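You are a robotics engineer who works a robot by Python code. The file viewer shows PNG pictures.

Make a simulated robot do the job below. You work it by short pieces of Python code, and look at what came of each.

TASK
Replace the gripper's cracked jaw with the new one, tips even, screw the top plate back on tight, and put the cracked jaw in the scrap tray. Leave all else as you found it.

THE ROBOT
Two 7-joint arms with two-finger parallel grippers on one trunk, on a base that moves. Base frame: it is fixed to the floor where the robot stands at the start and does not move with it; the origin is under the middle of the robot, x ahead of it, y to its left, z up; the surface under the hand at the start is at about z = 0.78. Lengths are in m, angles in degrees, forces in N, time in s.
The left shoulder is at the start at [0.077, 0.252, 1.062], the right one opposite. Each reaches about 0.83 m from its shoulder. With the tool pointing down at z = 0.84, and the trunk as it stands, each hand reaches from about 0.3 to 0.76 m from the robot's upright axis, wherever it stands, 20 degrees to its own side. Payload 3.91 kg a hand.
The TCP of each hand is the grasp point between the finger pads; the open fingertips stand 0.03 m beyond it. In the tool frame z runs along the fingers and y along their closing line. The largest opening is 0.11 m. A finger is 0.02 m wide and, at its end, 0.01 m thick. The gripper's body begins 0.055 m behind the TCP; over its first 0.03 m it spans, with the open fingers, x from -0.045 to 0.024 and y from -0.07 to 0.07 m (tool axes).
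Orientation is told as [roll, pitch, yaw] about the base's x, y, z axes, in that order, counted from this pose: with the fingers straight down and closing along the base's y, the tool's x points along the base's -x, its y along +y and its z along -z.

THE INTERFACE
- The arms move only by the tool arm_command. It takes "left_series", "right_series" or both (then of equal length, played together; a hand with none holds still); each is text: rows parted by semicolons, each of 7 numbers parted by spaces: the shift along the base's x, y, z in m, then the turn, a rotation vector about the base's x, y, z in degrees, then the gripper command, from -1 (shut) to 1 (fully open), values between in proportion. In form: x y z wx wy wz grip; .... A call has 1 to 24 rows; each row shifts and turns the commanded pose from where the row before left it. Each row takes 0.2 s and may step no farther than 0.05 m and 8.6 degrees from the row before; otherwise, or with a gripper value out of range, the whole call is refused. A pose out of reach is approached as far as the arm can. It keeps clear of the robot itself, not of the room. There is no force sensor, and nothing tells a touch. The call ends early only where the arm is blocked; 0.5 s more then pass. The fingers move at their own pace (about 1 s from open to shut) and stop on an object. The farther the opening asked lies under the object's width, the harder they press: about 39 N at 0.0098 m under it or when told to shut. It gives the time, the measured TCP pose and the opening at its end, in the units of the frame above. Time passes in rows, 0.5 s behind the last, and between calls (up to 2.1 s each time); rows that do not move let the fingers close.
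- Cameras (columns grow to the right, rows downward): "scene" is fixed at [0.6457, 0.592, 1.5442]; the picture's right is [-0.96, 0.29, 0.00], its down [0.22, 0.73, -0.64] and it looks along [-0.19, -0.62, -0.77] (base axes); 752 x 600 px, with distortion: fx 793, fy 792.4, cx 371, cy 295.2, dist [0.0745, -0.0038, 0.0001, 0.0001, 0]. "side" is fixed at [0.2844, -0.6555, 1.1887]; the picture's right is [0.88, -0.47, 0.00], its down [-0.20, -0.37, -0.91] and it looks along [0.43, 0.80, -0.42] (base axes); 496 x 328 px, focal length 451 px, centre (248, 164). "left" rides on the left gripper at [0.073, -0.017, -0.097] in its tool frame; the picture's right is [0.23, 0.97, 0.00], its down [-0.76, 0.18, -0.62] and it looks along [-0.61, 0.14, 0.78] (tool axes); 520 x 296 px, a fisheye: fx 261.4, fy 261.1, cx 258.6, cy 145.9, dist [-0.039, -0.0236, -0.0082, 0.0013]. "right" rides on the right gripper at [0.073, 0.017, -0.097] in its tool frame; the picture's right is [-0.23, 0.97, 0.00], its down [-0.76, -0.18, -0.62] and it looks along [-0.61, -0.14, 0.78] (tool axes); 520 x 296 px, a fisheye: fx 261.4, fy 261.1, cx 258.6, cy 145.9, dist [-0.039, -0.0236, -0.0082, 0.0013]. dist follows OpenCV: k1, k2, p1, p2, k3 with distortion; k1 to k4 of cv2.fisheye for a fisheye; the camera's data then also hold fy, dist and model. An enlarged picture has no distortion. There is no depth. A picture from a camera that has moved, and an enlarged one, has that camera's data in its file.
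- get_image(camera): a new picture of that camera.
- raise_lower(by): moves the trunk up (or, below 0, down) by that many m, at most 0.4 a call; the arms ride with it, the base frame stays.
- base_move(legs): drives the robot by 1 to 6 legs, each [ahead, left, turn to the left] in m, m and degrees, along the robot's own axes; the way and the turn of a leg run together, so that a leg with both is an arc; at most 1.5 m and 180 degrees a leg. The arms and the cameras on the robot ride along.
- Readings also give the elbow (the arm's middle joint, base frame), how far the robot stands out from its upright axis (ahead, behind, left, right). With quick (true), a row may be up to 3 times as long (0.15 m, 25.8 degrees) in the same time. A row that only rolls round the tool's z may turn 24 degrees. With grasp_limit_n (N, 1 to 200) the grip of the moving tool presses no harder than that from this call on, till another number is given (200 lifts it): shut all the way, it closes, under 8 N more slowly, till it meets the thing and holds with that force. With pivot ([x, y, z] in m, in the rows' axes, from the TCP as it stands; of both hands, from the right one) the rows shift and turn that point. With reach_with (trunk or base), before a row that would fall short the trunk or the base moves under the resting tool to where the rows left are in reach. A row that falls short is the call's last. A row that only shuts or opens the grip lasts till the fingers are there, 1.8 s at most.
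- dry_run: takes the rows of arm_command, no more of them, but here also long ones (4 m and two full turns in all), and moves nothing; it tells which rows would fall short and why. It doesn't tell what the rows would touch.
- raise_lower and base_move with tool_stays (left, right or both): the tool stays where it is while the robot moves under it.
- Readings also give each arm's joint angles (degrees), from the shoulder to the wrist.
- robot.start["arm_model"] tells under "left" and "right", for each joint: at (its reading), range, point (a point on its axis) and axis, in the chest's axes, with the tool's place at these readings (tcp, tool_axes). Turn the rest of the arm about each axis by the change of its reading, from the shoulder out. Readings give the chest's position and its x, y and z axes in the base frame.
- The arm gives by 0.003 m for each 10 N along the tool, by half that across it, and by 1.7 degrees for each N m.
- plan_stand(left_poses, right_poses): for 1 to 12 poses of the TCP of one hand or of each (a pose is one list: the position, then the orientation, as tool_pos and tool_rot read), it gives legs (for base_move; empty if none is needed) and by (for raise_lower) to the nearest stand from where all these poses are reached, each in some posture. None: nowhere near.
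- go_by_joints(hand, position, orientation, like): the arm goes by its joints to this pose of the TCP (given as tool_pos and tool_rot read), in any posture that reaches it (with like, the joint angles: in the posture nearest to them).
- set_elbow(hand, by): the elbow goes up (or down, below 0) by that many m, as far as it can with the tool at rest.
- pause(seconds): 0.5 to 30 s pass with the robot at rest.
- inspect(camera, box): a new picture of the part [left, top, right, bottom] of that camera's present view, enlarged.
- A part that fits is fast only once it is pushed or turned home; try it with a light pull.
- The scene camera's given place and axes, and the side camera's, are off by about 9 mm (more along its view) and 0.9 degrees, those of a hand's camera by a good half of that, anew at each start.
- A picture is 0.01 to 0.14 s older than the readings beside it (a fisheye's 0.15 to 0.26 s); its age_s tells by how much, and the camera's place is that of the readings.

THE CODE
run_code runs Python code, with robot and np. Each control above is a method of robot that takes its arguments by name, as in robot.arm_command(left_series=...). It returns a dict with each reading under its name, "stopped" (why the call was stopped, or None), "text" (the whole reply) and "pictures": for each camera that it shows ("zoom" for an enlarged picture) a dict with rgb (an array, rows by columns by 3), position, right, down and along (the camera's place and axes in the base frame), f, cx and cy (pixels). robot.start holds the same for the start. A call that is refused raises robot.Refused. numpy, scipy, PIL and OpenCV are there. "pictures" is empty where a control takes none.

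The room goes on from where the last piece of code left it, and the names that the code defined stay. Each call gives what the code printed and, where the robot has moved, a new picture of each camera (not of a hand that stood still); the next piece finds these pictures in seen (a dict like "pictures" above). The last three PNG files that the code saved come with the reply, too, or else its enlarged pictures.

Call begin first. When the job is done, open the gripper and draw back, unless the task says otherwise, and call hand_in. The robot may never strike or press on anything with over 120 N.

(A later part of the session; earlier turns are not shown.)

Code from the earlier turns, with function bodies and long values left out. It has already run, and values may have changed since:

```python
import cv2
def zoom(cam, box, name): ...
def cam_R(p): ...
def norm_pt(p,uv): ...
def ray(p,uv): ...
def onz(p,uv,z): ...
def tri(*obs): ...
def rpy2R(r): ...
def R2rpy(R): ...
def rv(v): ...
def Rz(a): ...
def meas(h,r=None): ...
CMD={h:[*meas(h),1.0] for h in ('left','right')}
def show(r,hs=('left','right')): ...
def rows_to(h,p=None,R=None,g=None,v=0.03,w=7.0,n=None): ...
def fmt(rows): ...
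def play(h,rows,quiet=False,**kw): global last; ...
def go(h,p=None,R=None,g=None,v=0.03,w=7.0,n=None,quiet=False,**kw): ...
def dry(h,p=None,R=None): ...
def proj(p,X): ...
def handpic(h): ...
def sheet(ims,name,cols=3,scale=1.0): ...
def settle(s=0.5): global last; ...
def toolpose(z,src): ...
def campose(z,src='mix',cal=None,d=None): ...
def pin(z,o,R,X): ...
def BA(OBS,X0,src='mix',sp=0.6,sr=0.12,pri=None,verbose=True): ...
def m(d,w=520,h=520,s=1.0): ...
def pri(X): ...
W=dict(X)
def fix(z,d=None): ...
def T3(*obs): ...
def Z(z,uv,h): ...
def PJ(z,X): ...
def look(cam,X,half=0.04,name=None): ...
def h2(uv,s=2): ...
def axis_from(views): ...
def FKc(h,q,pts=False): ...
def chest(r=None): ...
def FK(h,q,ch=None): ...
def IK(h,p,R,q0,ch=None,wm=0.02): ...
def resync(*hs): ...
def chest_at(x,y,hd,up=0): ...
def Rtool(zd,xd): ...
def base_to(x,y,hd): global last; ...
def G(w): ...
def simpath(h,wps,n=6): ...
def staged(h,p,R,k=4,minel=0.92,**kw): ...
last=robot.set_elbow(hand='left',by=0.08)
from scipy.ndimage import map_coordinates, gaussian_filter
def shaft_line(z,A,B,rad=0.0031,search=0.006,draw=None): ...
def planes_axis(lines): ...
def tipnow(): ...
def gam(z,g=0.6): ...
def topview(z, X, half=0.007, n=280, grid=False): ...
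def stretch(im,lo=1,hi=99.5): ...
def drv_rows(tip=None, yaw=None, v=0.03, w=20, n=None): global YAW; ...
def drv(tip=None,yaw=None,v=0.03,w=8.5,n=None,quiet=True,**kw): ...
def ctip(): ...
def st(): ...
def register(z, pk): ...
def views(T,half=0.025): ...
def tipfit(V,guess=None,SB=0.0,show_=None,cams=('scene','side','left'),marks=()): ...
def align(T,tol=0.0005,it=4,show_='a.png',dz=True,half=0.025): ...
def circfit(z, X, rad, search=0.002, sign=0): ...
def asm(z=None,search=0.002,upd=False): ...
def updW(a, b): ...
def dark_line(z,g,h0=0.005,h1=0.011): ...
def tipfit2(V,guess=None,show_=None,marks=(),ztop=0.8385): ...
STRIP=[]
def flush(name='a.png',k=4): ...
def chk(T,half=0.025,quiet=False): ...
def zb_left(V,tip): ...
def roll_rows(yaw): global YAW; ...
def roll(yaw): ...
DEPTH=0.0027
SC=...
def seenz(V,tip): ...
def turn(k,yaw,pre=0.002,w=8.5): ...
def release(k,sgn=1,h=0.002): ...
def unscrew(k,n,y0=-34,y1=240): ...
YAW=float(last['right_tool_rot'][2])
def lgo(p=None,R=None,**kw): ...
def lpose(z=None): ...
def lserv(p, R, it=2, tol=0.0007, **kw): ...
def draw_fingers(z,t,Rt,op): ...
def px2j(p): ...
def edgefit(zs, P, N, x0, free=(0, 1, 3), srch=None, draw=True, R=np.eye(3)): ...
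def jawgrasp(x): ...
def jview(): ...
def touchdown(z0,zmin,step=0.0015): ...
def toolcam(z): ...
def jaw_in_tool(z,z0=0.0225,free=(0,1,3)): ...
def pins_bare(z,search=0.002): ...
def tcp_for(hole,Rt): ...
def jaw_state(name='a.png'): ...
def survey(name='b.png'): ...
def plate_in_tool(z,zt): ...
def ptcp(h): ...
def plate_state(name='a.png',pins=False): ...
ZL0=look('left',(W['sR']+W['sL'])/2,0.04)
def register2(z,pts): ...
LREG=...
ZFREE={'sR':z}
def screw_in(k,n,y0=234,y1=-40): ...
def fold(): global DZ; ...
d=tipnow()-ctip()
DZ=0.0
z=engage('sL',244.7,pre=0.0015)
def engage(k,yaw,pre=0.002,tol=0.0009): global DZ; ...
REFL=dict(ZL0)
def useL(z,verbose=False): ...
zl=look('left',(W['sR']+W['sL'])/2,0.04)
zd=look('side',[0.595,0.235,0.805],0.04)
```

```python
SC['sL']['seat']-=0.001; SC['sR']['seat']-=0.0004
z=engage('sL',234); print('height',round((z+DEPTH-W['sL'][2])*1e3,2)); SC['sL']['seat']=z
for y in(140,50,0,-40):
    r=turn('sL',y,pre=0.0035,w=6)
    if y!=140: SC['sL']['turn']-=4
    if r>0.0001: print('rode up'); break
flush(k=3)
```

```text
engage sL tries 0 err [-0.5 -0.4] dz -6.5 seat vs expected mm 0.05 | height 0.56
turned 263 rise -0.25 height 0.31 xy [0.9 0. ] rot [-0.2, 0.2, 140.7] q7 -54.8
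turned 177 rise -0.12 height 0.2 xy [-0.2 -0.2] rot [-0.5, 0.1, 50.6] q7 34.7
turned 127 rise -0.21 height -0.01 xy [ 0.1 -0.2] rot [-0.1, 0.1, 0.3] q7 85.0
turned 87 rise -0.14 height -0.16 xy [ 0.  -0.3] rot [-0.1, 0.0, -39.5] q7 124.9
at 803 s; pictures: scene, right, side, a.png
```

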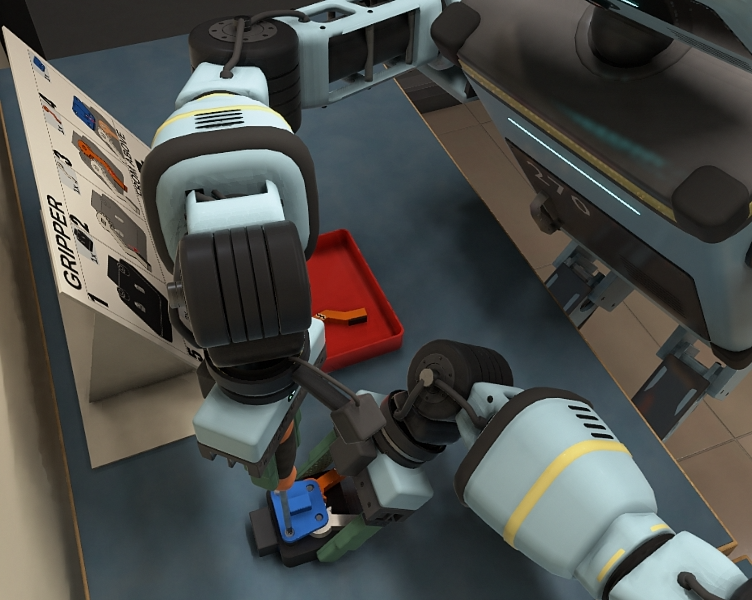

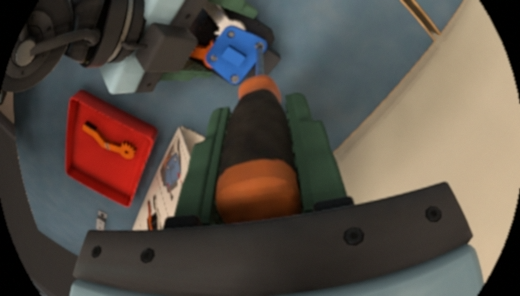

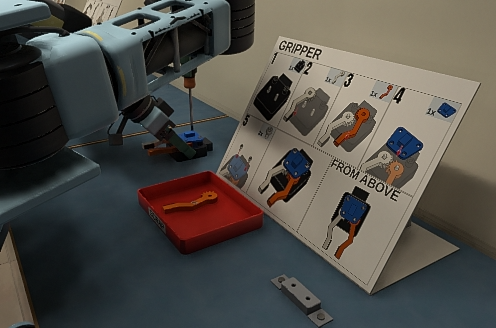

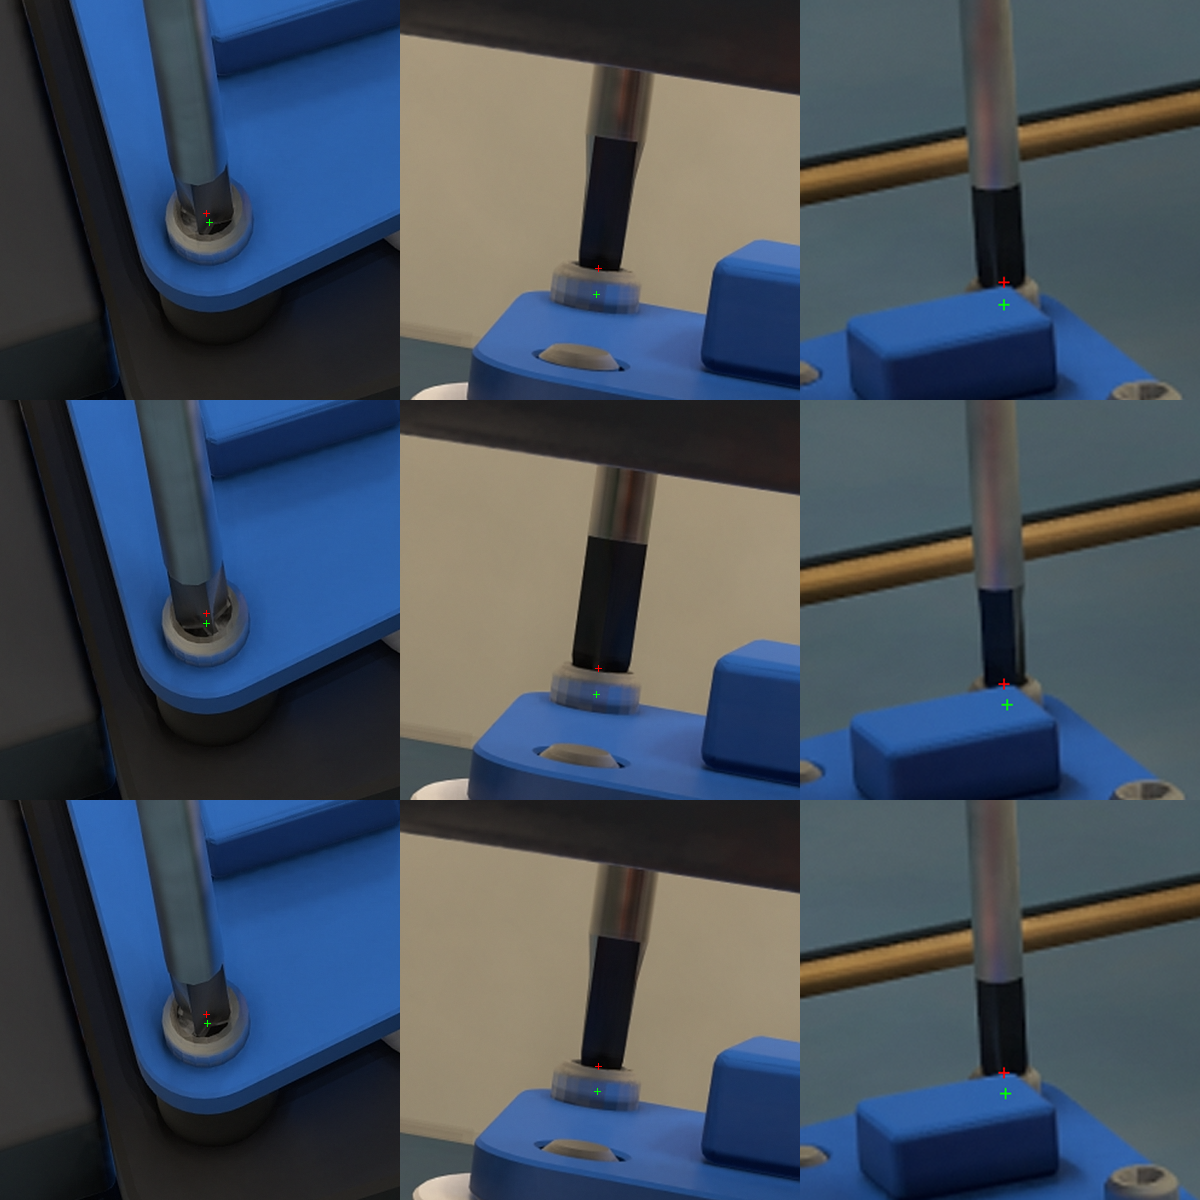

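```python
def tstep(k,d,pre,w=2.5):
    s=SC[k]; drv(np.r_[ctip()[:2],s['seat']+DZ-pre],yaw=YAW+d,w=w); settle()
    T=np.r_[W[k][:2],s['seat']+DEPTH]; V,tip=chk(T,quiet=True); z=seenz(V,tip)
    lag=(last['right_tool_rot'][2]-YAW+180)%360-180; s['turn']+=d
    print('  yaw',round(YAW,1),'left to go',round(s['turn']),'lag',round(lag,2),'height',round((z+DEPTH-W[k][2])*1e3,2),'open',last['right_opening'],'left yaw',last['left_tool_rot'][2],'q7',last['right_joint angles'][6],'tilt',last['right_tool_rot'][:2],'shift',np.round(V['left']['shift'][:2],1))
    return lag,z
release('sL',-1); fold()
z=engage('sL',234,pre=0.004); print(); SC['sL']['seat']=z; SC['sL']['turn']+=4
lag0,z0=tstep('sL',-2,0.0045)
for i in range(14):
    lag,z=tstep('sL',-10,0.0045)
    if lag-lag0>0.7 or z-z0>0.0002 or last['right_opening']>0.0294: break
    z0=min(z0,z)
flush(k=3)
```

```text
lifted 4.5 pix [15. 11. 15.] 
  engage sL tries 0 err [-0.3 -0. ] dz 0.2 seat vs expected mm -0.03 | 
  yaw 232 left to go 85 lag 0.8 height -0.19 open 0.0289 left yaw 1.2 q7 -146.7 tilt [0.1, 0.3] shift [-2.3 12.5]
  yaw 222 left to go 75 lag 0.6 height -0.18 open 0.0289 left yaw 1.3 q7 -136.6 tilt [-0.1, 0.2] shift [-2.4 12.4]
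  yaw 212 left to go 65 lag 0.9 height -0.21 open 0.0289 left yaw 1.2 q7 -127.0 tilt [-0.1, 0.1] shift [-2.7 12.5]
  yaw 202 left to go 55 lag 0.7 height -0.19 open 0.0289 left yaw 1.3 q7 -116.7 tilt [0.0, 0.1] shift [-2.4 12.3]
  yaw 192 left to go 45 lag 1.0 height -0.2 open 0.0289 left yaw 1.2 q7 -106.7 tilt [0.0, 0.4] shift [-2.1 12.3]
  yaw 182 left to go 35 lag 0.6 height -0.22 open 0.0289 left yaw 1.1 q7 -96.7 tilt [0.0, 0.2] shift [-2.1 11.9]
  yaw 172 left to go 25 lag 0.7 height -0.22 open 0.0289 left yaw 1.1 q7 -86.7 tilt [-0.1, 0.3] shift [-1.9 11.9]
  yaw 162 left to go 15 lag 0.8 height -0.21 open 0.0289 left yaw 1.1 q7 -76.7 tilt [-0.3, 0.2] shift [-1.2 12.2]
  yaw 152 left to go 5 lag 1.1 height -0.2 open 0.0289 left yaw 1.1 q7 -67.4 tilt [0.0, 0.2] shift [-0.9 12.2]
  yaw 142 left to go -5 lag 0.7 height -0.19 open 0.0289 left yaw 1.1 q7 -57.1 tilt [0.2, 0.5] shift [-0.6 11.9]
  yaw 132 left to go -15 lag 1.1 height -0.18 open 0.0289 left yaw 1.1 q7 -47.6 tilt [0.0, 0.3] shift [-0.3 11.8]
  yaw 122 left to go -25 lag 1.2 height -0.19 open 0.0289 left yaw 1.0 q7 -37.6 tilt [0.0, 0.4] shift [-0.2 11.8]
  yaw 112 left to go -35 lag 1.1 height -0.18 open 0.0289 left yaw 1.1 q7 -27.6 tilt [-0.1, 0.3] shift [ 0.1 11.8]
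  yaw 102 left to go -45 lag 1.0 height -0.22 open 0.0289 left yaw 1.0 q7 -17.5 tilt [-0.2, 0.3] shift [ 0.1 12. ]
  yaw 92 left to go -55 lag 1.1 height -0.23 open 0.0289 left yaw 1.0 q7 -7.3 tilt [-0.4, 0.3] shift [ 0.1 11.6]
at 836 s; pictures: scene, right, side, a.png
```

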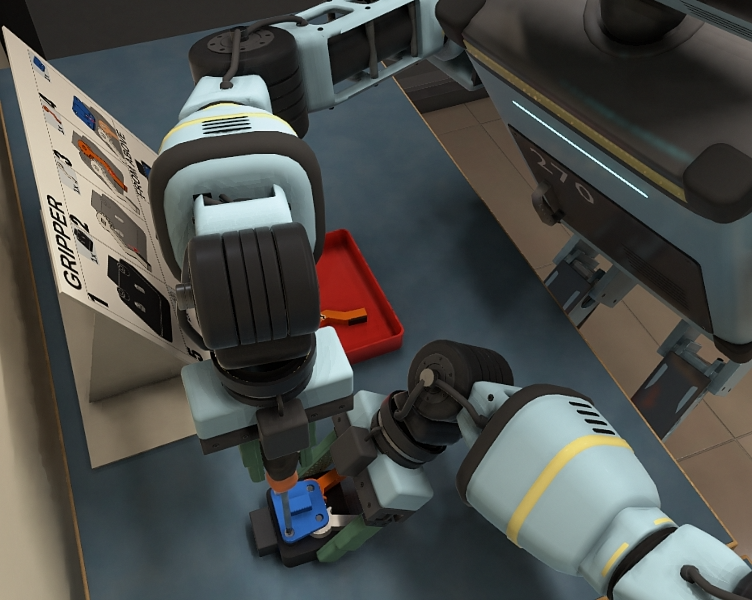

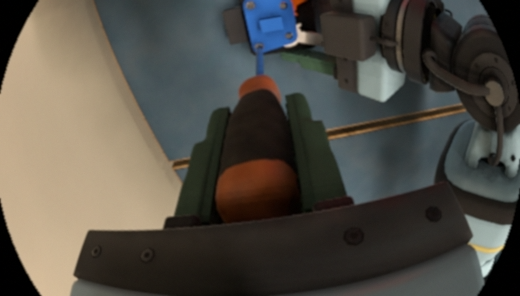

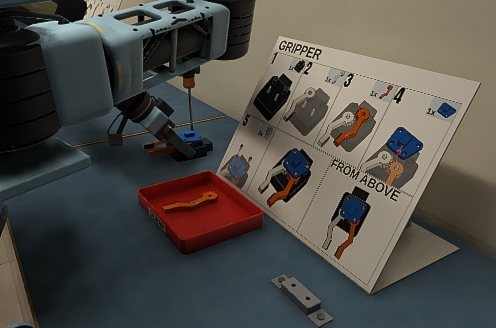

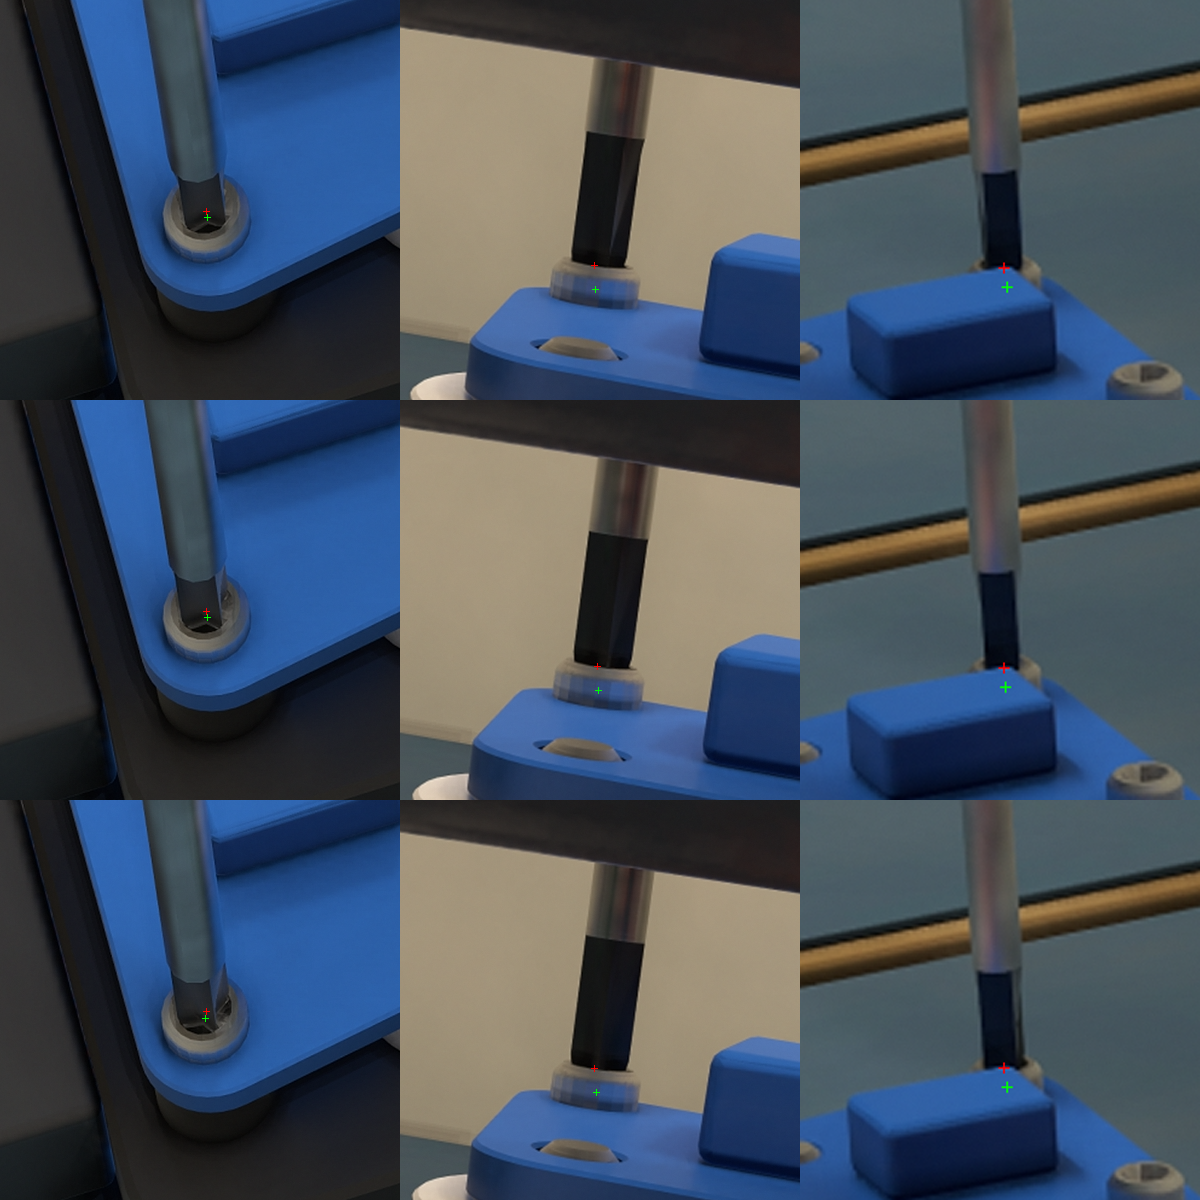

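```python
lag,z=tstep('sL',3,0.0045,w=1); lag,z=tstep('sL',2,0.0045,w=1); SC['sL']['turn']-=5; STRIP.clear()
drv(np.r_[ctip()[:2],SC['sL']['seat']+DZ+0.0003],n=2); drv(np.r_[ctip()[:2],SC['sL']['seat']+DZ+0.025],v=0.004); settle(); st()
z3,a_,b_=asm(); zr=look('right',(W['sR']+W['sL'])/2,0.035)
sheet([stretch(topview(z3,W['sL'])),stretch(topview(zr,W['sL'])),stretch(topview(z3,W['sR']+[0,0,0.0006])),stretch(topview(zr,W['sR']+[0,0,0.0006]))],'b.png',cols=4,scale=1.3)
zl=look('left',W['sL'],0.02); zl2=look('left',W['sR'],0.02); sheet([zl['rgb'][::-1,::-1],zl2['rgb'][::-1,::-1]],'a.png')
```

```text
yaw 95 left to go -52 lag 0.4 height -0.22 open 0.0289 left yaw 1.2 q7 -9.9 tilt [-0.1, 0.2] shift [ 0.4 12.1]
  yaw 97 left to go -50 lag 0.7 height -0.22 open 0.0289 left yaw 1.2 q7 -12.1 tilt [-0.2, 0.1] shift [ 0.4 12.1]
   cmd tip [0.6168 0.2637 0.8459] yaw 97 | meas tip [0.6196 0.2631 0.8454] [0.2, 0.1, 97.6] q [129.2, -5.0, -76.5, 60.0, 90.1, -104.8, -13.1] 0.0289
  pins moved mm [0.49 0.04] [ 0.4  -0.28] yaw 1.46 d 31.75 19 14
at 841 s; pictures: scene, right, side, b.png, a.png
```

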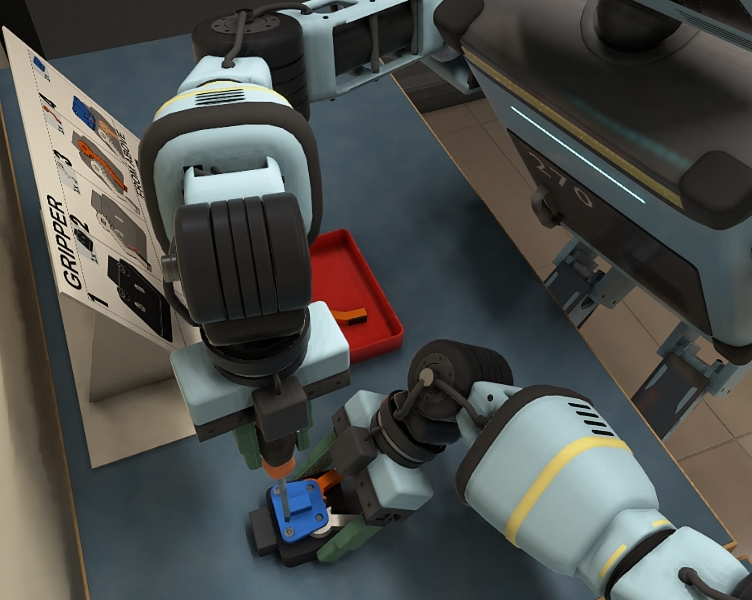

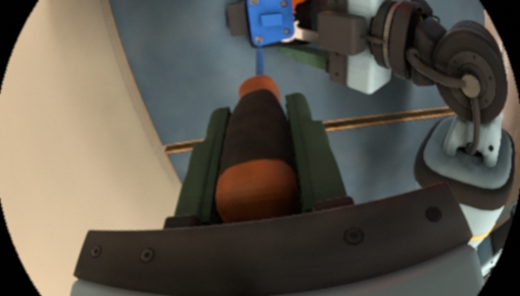

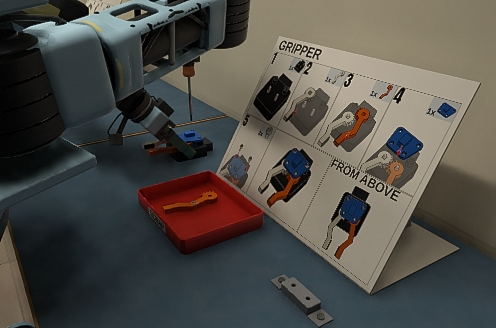

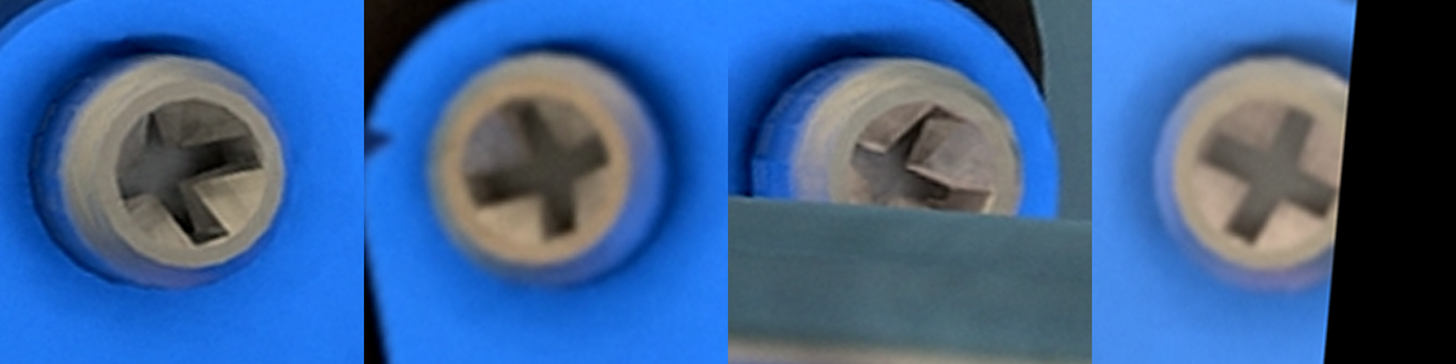

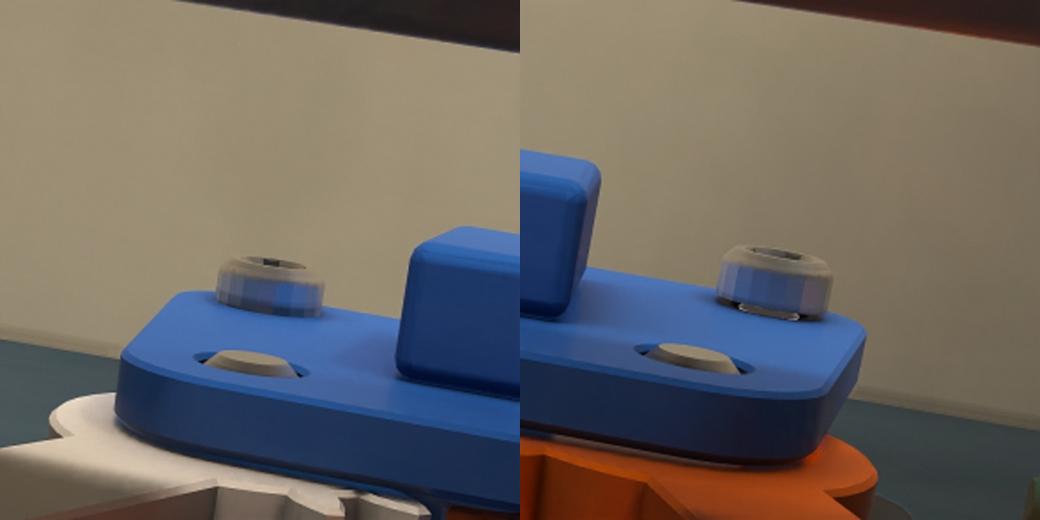

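```python
import inspect as _i
print(SC, YAW, DZ, ctip(), tipnow())
print(W)
```

```text
{'sR': {'seat': np.float64(0.8214107980030785), 'off': array([0.    , 0.0009]), 'turn': np.float64(429.29999999999995)}, 'sL': {'seat': np.float64(0.8207585147787164), 'off': array([-0.0023,  0.0005]), 'turn': np.float64(-54.700000000000045)}} 97 0.0001614999999999256 [0.6168 0.2637 0.8459] [0.6196 0.2631 0.8454]
{'b2': array([ 0.5525, -0.241 ,  0.7869]), 'h1': array([ 0.5571, -0.2969,  0.7953]), 'h2': array([ 0.5546, -0.2668,  0.7953]), 'je': array([0.3578, 0.1631, 0.791 ]), 'jh': array([0.3214, 0.1329, 0.7911]), 'ji': array([0.3601, 0.1503, 0.7907]), 'jt1': array([0.4044, 0.1641, 0.791 ]), 'jt2': array([0.4076, 0.1524, 0.791 ]), 'oe': array([0.5475, 0.2033, 0.8143]), 'oi': array([0.5478, 0.2166, 0.8153]), 'ot1': array([0.5021, 0.2127, 0.8138]), 'ot2': array([0.5017, 0.2244, 0.8138]), 'pO': array([0.5896, 0.2243, 0.8205]), 'pW': array([0.5889, 0.2563, 0.8205]), 'sL': array([0.619 , 0.2632, 0.8236]), 'sR': array([0.62  , 0.2191, 0.8237]), 'tip': array([ 0.5648, -0.1873,  0.787 ]), 'we': array([0.5459, 0.2757, 0.8143]), 'wi': array([0.5468, 0.2626, 0.8136]), 'wt1': array([0.5007, 0.2642, 0.8142]), 'wt2': array([0.5012, 0.2525, 0.8142])}
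at 841 s; pictures: none, as the robot has not moved
```

```python
drv(ctip()+[0,0,0.008],v=0.02); roll(234)
drv([0.6195,0.242,0.853],v=0.02); drv(np.r_[W['sR'][:2],0.845],v=0.02); settle()
d=tipnow()-ctip(); print(d); CMD['right'][0]=CMD['right'][0]+d; DZ=0; SC['sR']['off']=np.zeros(2)
st()
z=engage('sR',234); print(z, SC['sR'])
flush()
```

```text
[ 0.0033  0.0012 -0.0004]
   cmd tip [0.6233 0.2204 0.8446] yaw 234 | meas tip [0.6233 0.2204 0.8446] [0.0, 0.3, -125.8] q [133.4, 4.8, -81.0, 72.6, 97.5, -102.4, -146.3] 0.0289
  engage sR tries 0 err [0.3 0.3] dz -0.7 seat vs expected mm 0.1 | 0.8215060460858715 {'seat': np.float64(0.8214107980030785), 'off': array([0.0001, 0.0002]), 'turn': np.float64(429.29999999999995)}
at 850 s; pictures: scene, right, side, a.png
```

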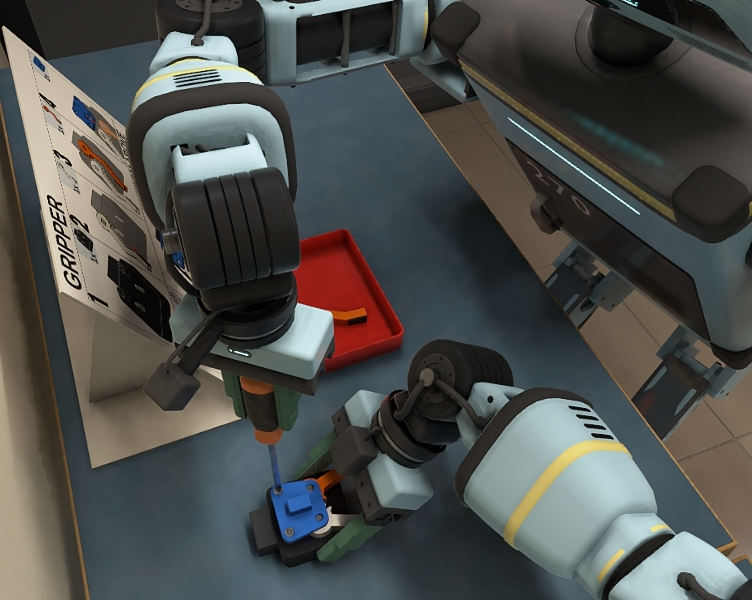

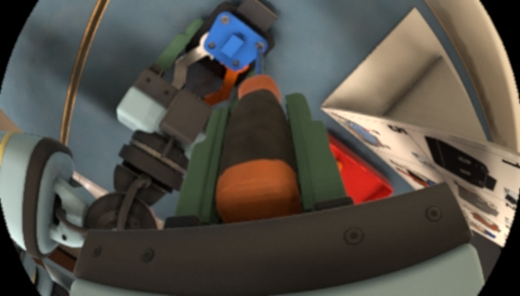

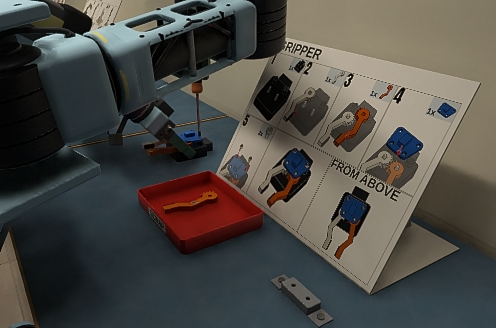

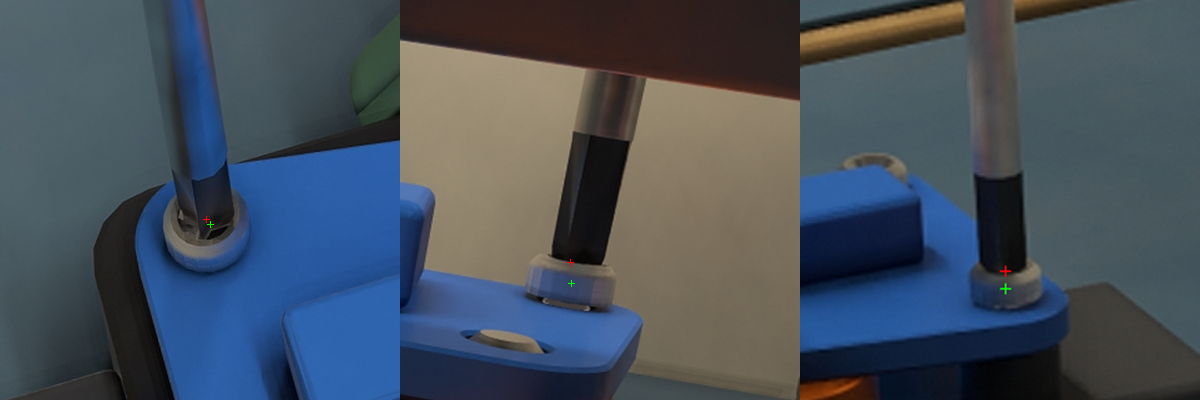

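```python
SC['sR']['seat']=z
r=turn('sR',120,pre=0.003)
r=turn('sR',10,pre=0.003)
flush(k=2)
```

```text
turned 319 rise -0.27 height 0.24 xy [-0.2 -0.4] rot [-0.6, 0.0, 120.5] q7 -30.9
turned 213 rise -0.19 height 0.06 xy [-0.8 -0.3] rot [0.0, -0.1, 10.6] q7 77.6
at 857 s; pictures: scene, right, side, a.png
```

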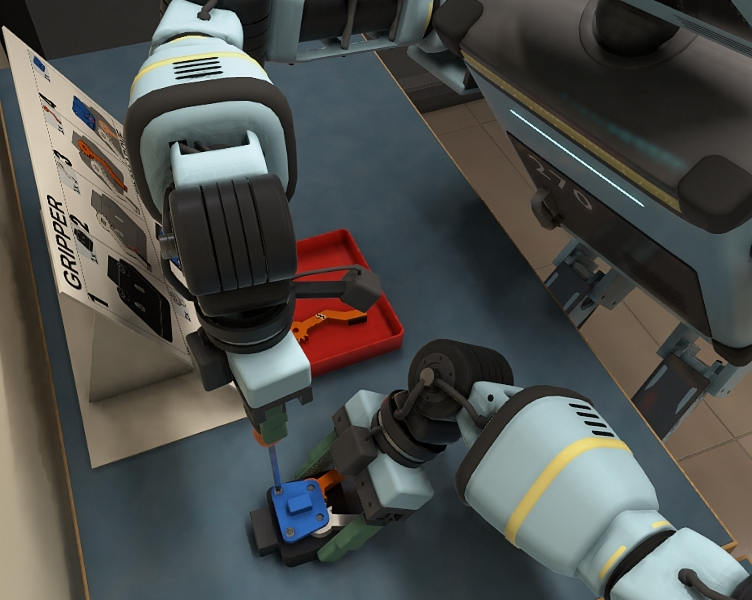

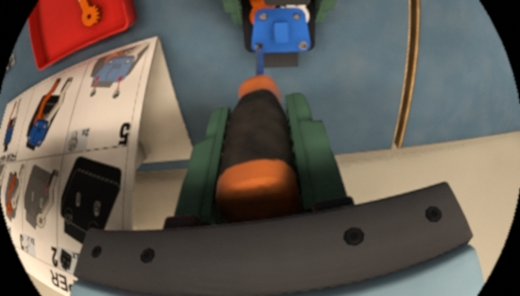

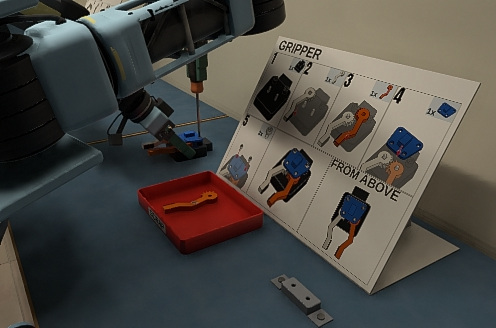

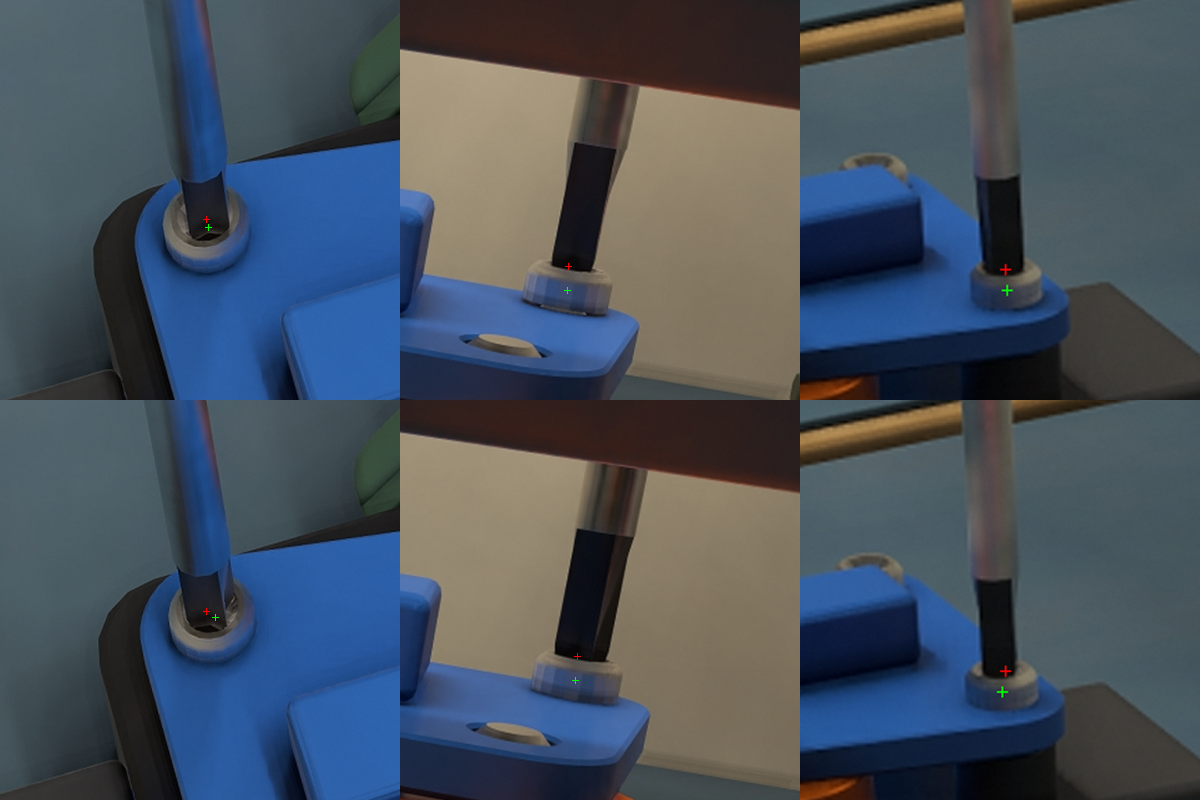

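```python
for d in (-25,-25):
    lag,z=tstep('sR',d,0.0035); 
SC['sR']['seat']=z
flush(k=2)
on=release('sR',-1)
print(on,SC)
```

```text
yaw -15 left to go 188 lag 0.4 height -0.0 open 0.0289 left yaw 1.1 q7 102.6 tilt [0.0, -0.3] shift [-1.  11.2]
  yaw -40 left to go 163 lag 0.5 height -0.04 open 0.0289 left yaw 0.9 q7 127.4 tilt [0.2, 0.0] shift [-0.7 11.5]
     lifted 5.1 pix [15. 15. 17.] 
False {'sR': {'seat': np.float64(0.820949246507604), 'off': array([0.0001, 0.0002]), 'turn': np.float64(163.29999999999995)}, 'sL': {'seat': np.float64(0.8207585147787164), 'off': array([-0.0023,  0.0005]), 'turn': np.float64(-54.700000000000045)}}
at 865 s; pictures: scene, right, side, a.png
```

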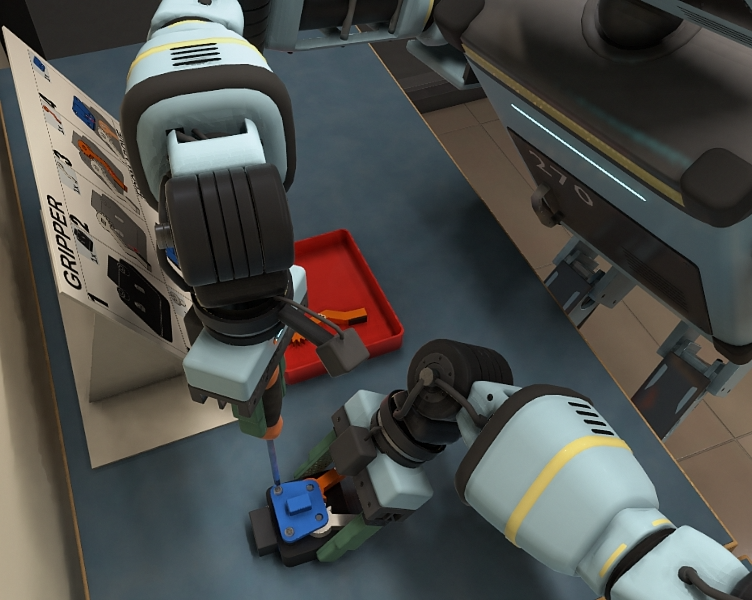

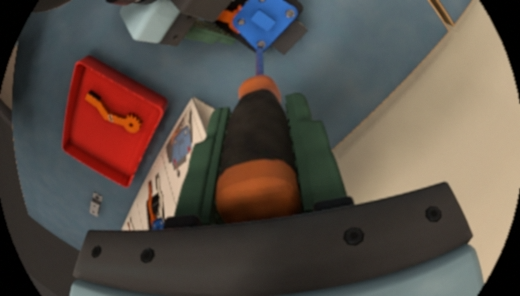

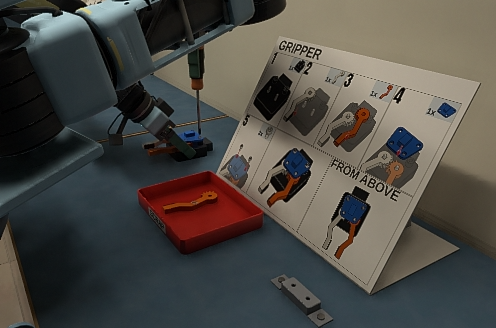

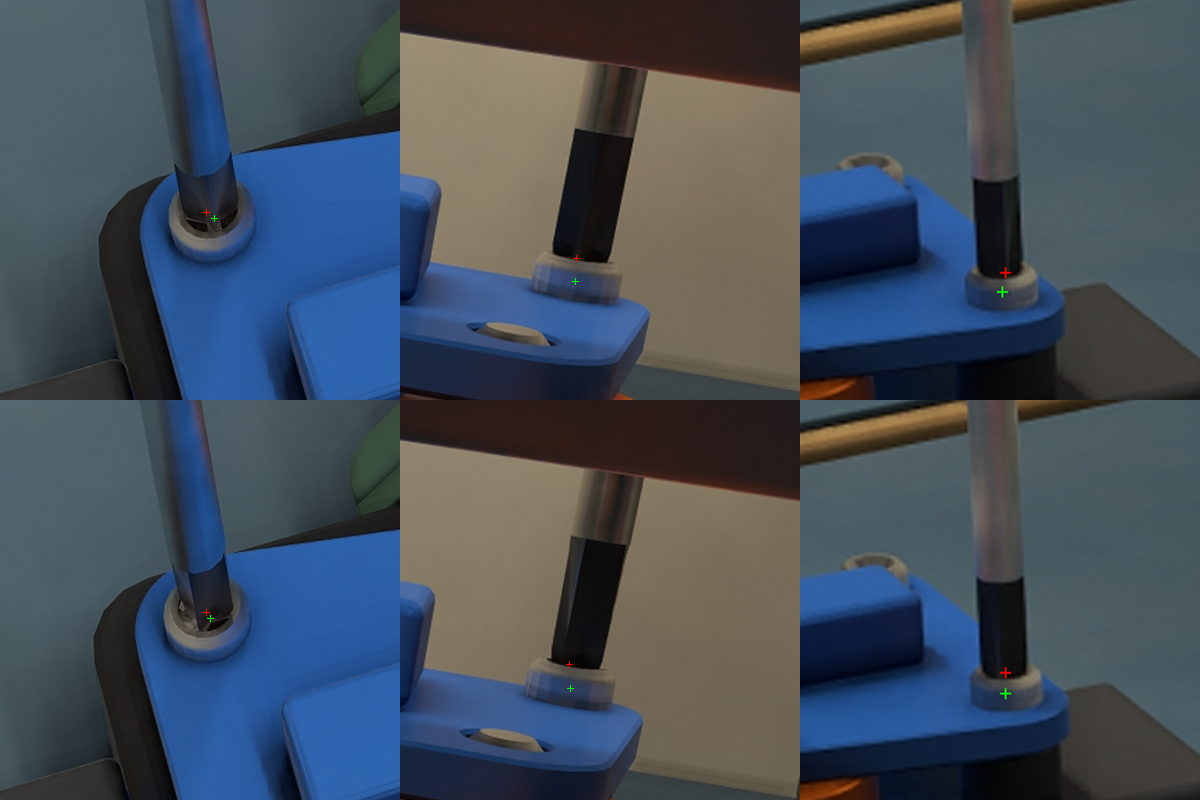

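```python
z=engage('sR',234); print(); SC['sR']['seat']=z
LOG=[]
for i in range(6):
    lag,z=tstep('sR',-20,0.0045); LOG.append((YAW,lag,z))
    if lag>2.0 or z-SC['sR']['seat']>0.0005: break
    SC['sR']['seat']=min(z,SC['sR']['seat'])
flush(k=2)
```

```text
engage sR tries 2 err [ 0.4 -0.4] dz -0.9 seat vs expected mm -0.02 | 
  yaw 214 left to go 143 lag 0.8 height -0.11 open 0.0289 left yaw 1.3 q7 -125.2 tilt [0.0, 0.2] shift [-0.2 11.6]
  yaw 194 left to go 123 lag 0.8 height -0.16 open 0.0289 left yaw 1.2 q7 -105.3 tilt [-0.1, 0.3] shift [-1.3 11. ]
  yaw 174 left to go 103 lag 0.9 height -0.23 open 0.0289 left yaw 1.2 q7 -85.4 tilt [0.0, 0.2] shift [-1.3 11.1]
  yaw 154 left to go 83 lag 1.0 height -0.24 open 0.0289 left yaw 1.2 q7 -65.5 tilt [0.1, 0.5] shift [-1.1 11.1]
  yaw 134 left to go 63 lag 0.8 height -0.21 open 0.0289 left yaw 1.3 q7 -45.5 tilt [0.1, 0.3] shift [ 0.2 12.3]
  yaw 114 left to go 43 lag 0.9 height -0.22 open 0.0289 left yaw 1.3 q7 -25.6 tilt [-0.3, 0.3] shift [ 0.4 12.2]
at 889 s; pictures: scene, right, side, a.png
```

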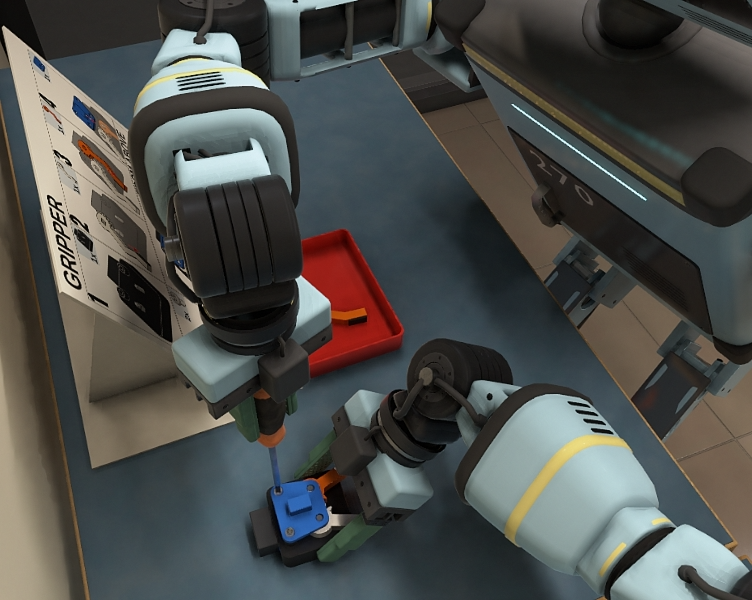

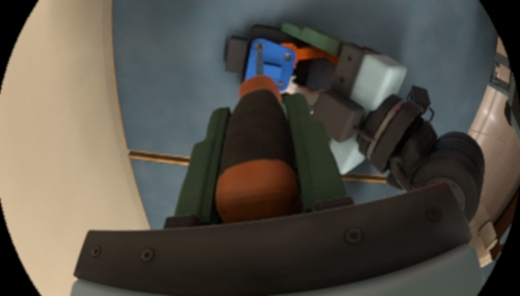

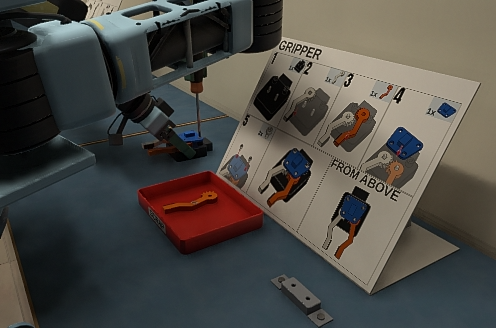

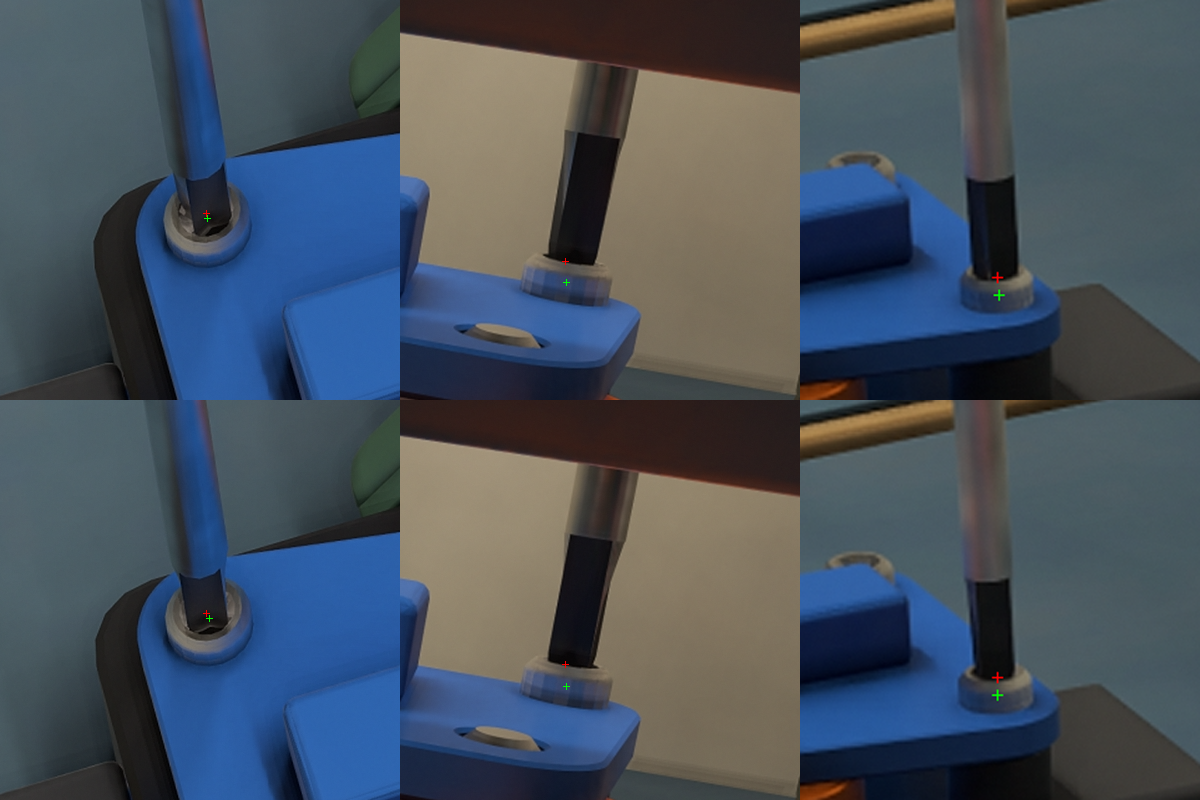

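```python
def rdlag():
    return (last['right_tool_rot'][2]-YAW+180)%360-180, last['right_joint angles'][6]+YAW
def hyst(k,pre=0.0045,back=2.0):
    a=rdlag(); y=YAW; z=SC[k]['seat']+DZ-pre
    drv(np.r_[ctip()[:2],z],yaw=y+back,n=2); settle(); b=rdlag()
    print('       loaded',np.round(a,2),'unloaded',np.round(b,2),'spring-back',round(a[0]-b[0],2),round(b[1]-a[1],2))
    return a,b
hyst('sR')
for i in range(3):
    lag,z=tstep('sR',-22,0.0045); LOG.append((YAW,lag,z)); hyst('sR')
    if lag>2.0 or z-SC['sR']['seat']>0.0005: break
flush(k=2)
```

```text
loaded [ 0.9 88.4] unloaded [ 0.7 88.6] spring-back 0.2 0.2
  yaw 94.0 left to go 21 lag 0.9 height -0.23 open 0.0289 left yaw 1.1 q7 -5.4 tilt [-0.4, 0.0] shift [-0.6 11.4]
       loaded [ 0.9 88.6] unloaded [ 0.6 88.8] spring-back 0.3 0.2
  yaw 74.0 left to go -1 lag 0.9 height -0.22 open 0.0289 left yaw 1.0 q7 14.2 tilt [-0.2, 0.0] shift [-0.6 11.3]
       loaded [ 0.9 88.2] unloaded [ 0.7 88.6] spring-back 0.2 0.4
  yaw 54.0 left to go -23 lag 1.1 height -0.23 open 0.0289 left yaw 1.1 q7 33.7 tilt [-0.2, 0.1] shift [ 0.1 12.1]
       loaded [ 1.1 87.7] unloaded [ 0.8 88. ] spring-back 0.3 0.3
at 901 s; pictures: scene, right, side, a.png
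```

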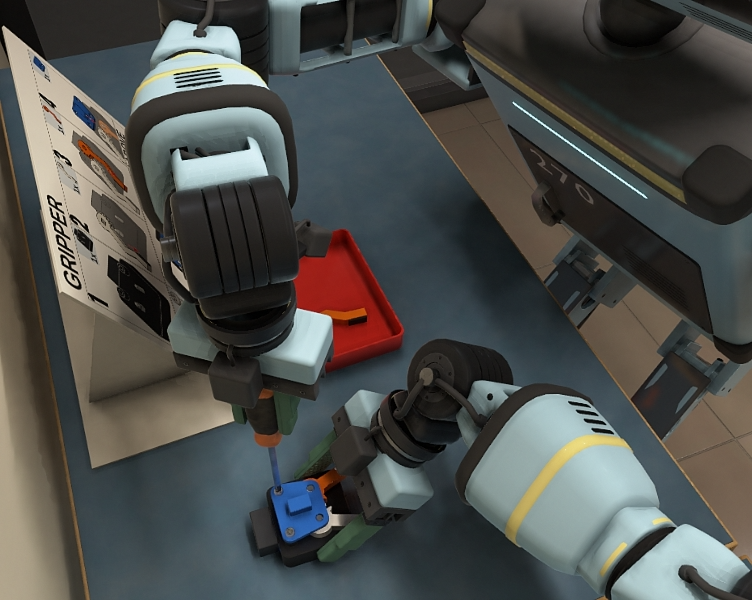

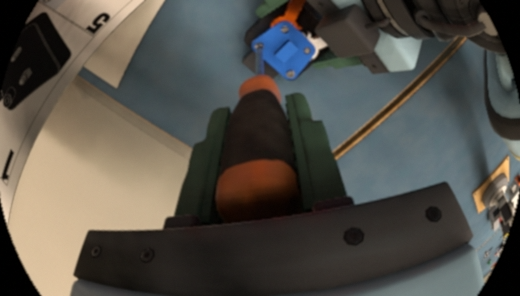

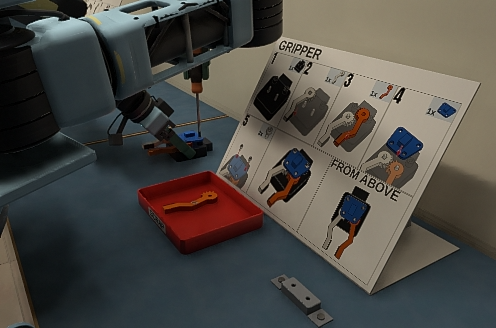

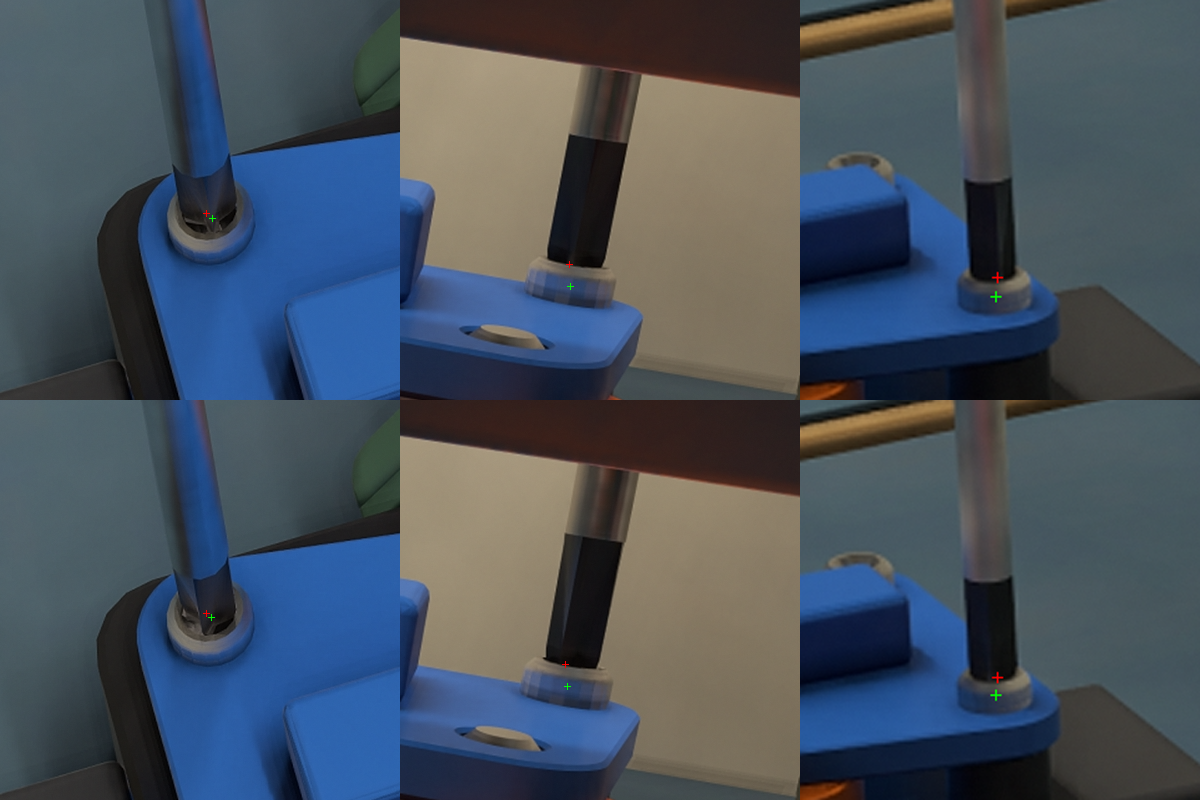

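```python
lag,z=tstep('sR',-32,0.0045); LOG.append((YAW,lag,z)); hyst('sR')
SC['sR']['turn']=43.3-90
on=release('sR',-1); STRIP.clear()
drv(ctip()+[0,0,0.012],v=0.02); settle(); st()
```

```text
yaw 24.0 left to go -55 lag 1.3 height -0.24 open 0.0289 left yaw 1.0 q7 63.1 tilt [-0.4, 0.2] shift [-1.1 11.6]
       loaded [ 1.3 87.1] unloaded [ 0.6 87.9] spring-back 0.7 0.8
     lifted 6.3 pix [ 8.  8. 14.] 
   cmd tip [0.6212 0.2211 0.8406] yaw 29.0 | meas tip [0.6212 0.2194 0.8402] [-0.1, 0.1, 29.7] q [131.9, 4.6, -82.8, 72.7, 97.4, -100.7, 58.2] 0.0289
at 910 s; pictures: scene, right, side, 1666_zoom.png, 1667_zoom.png, 1668_zoom.png
```

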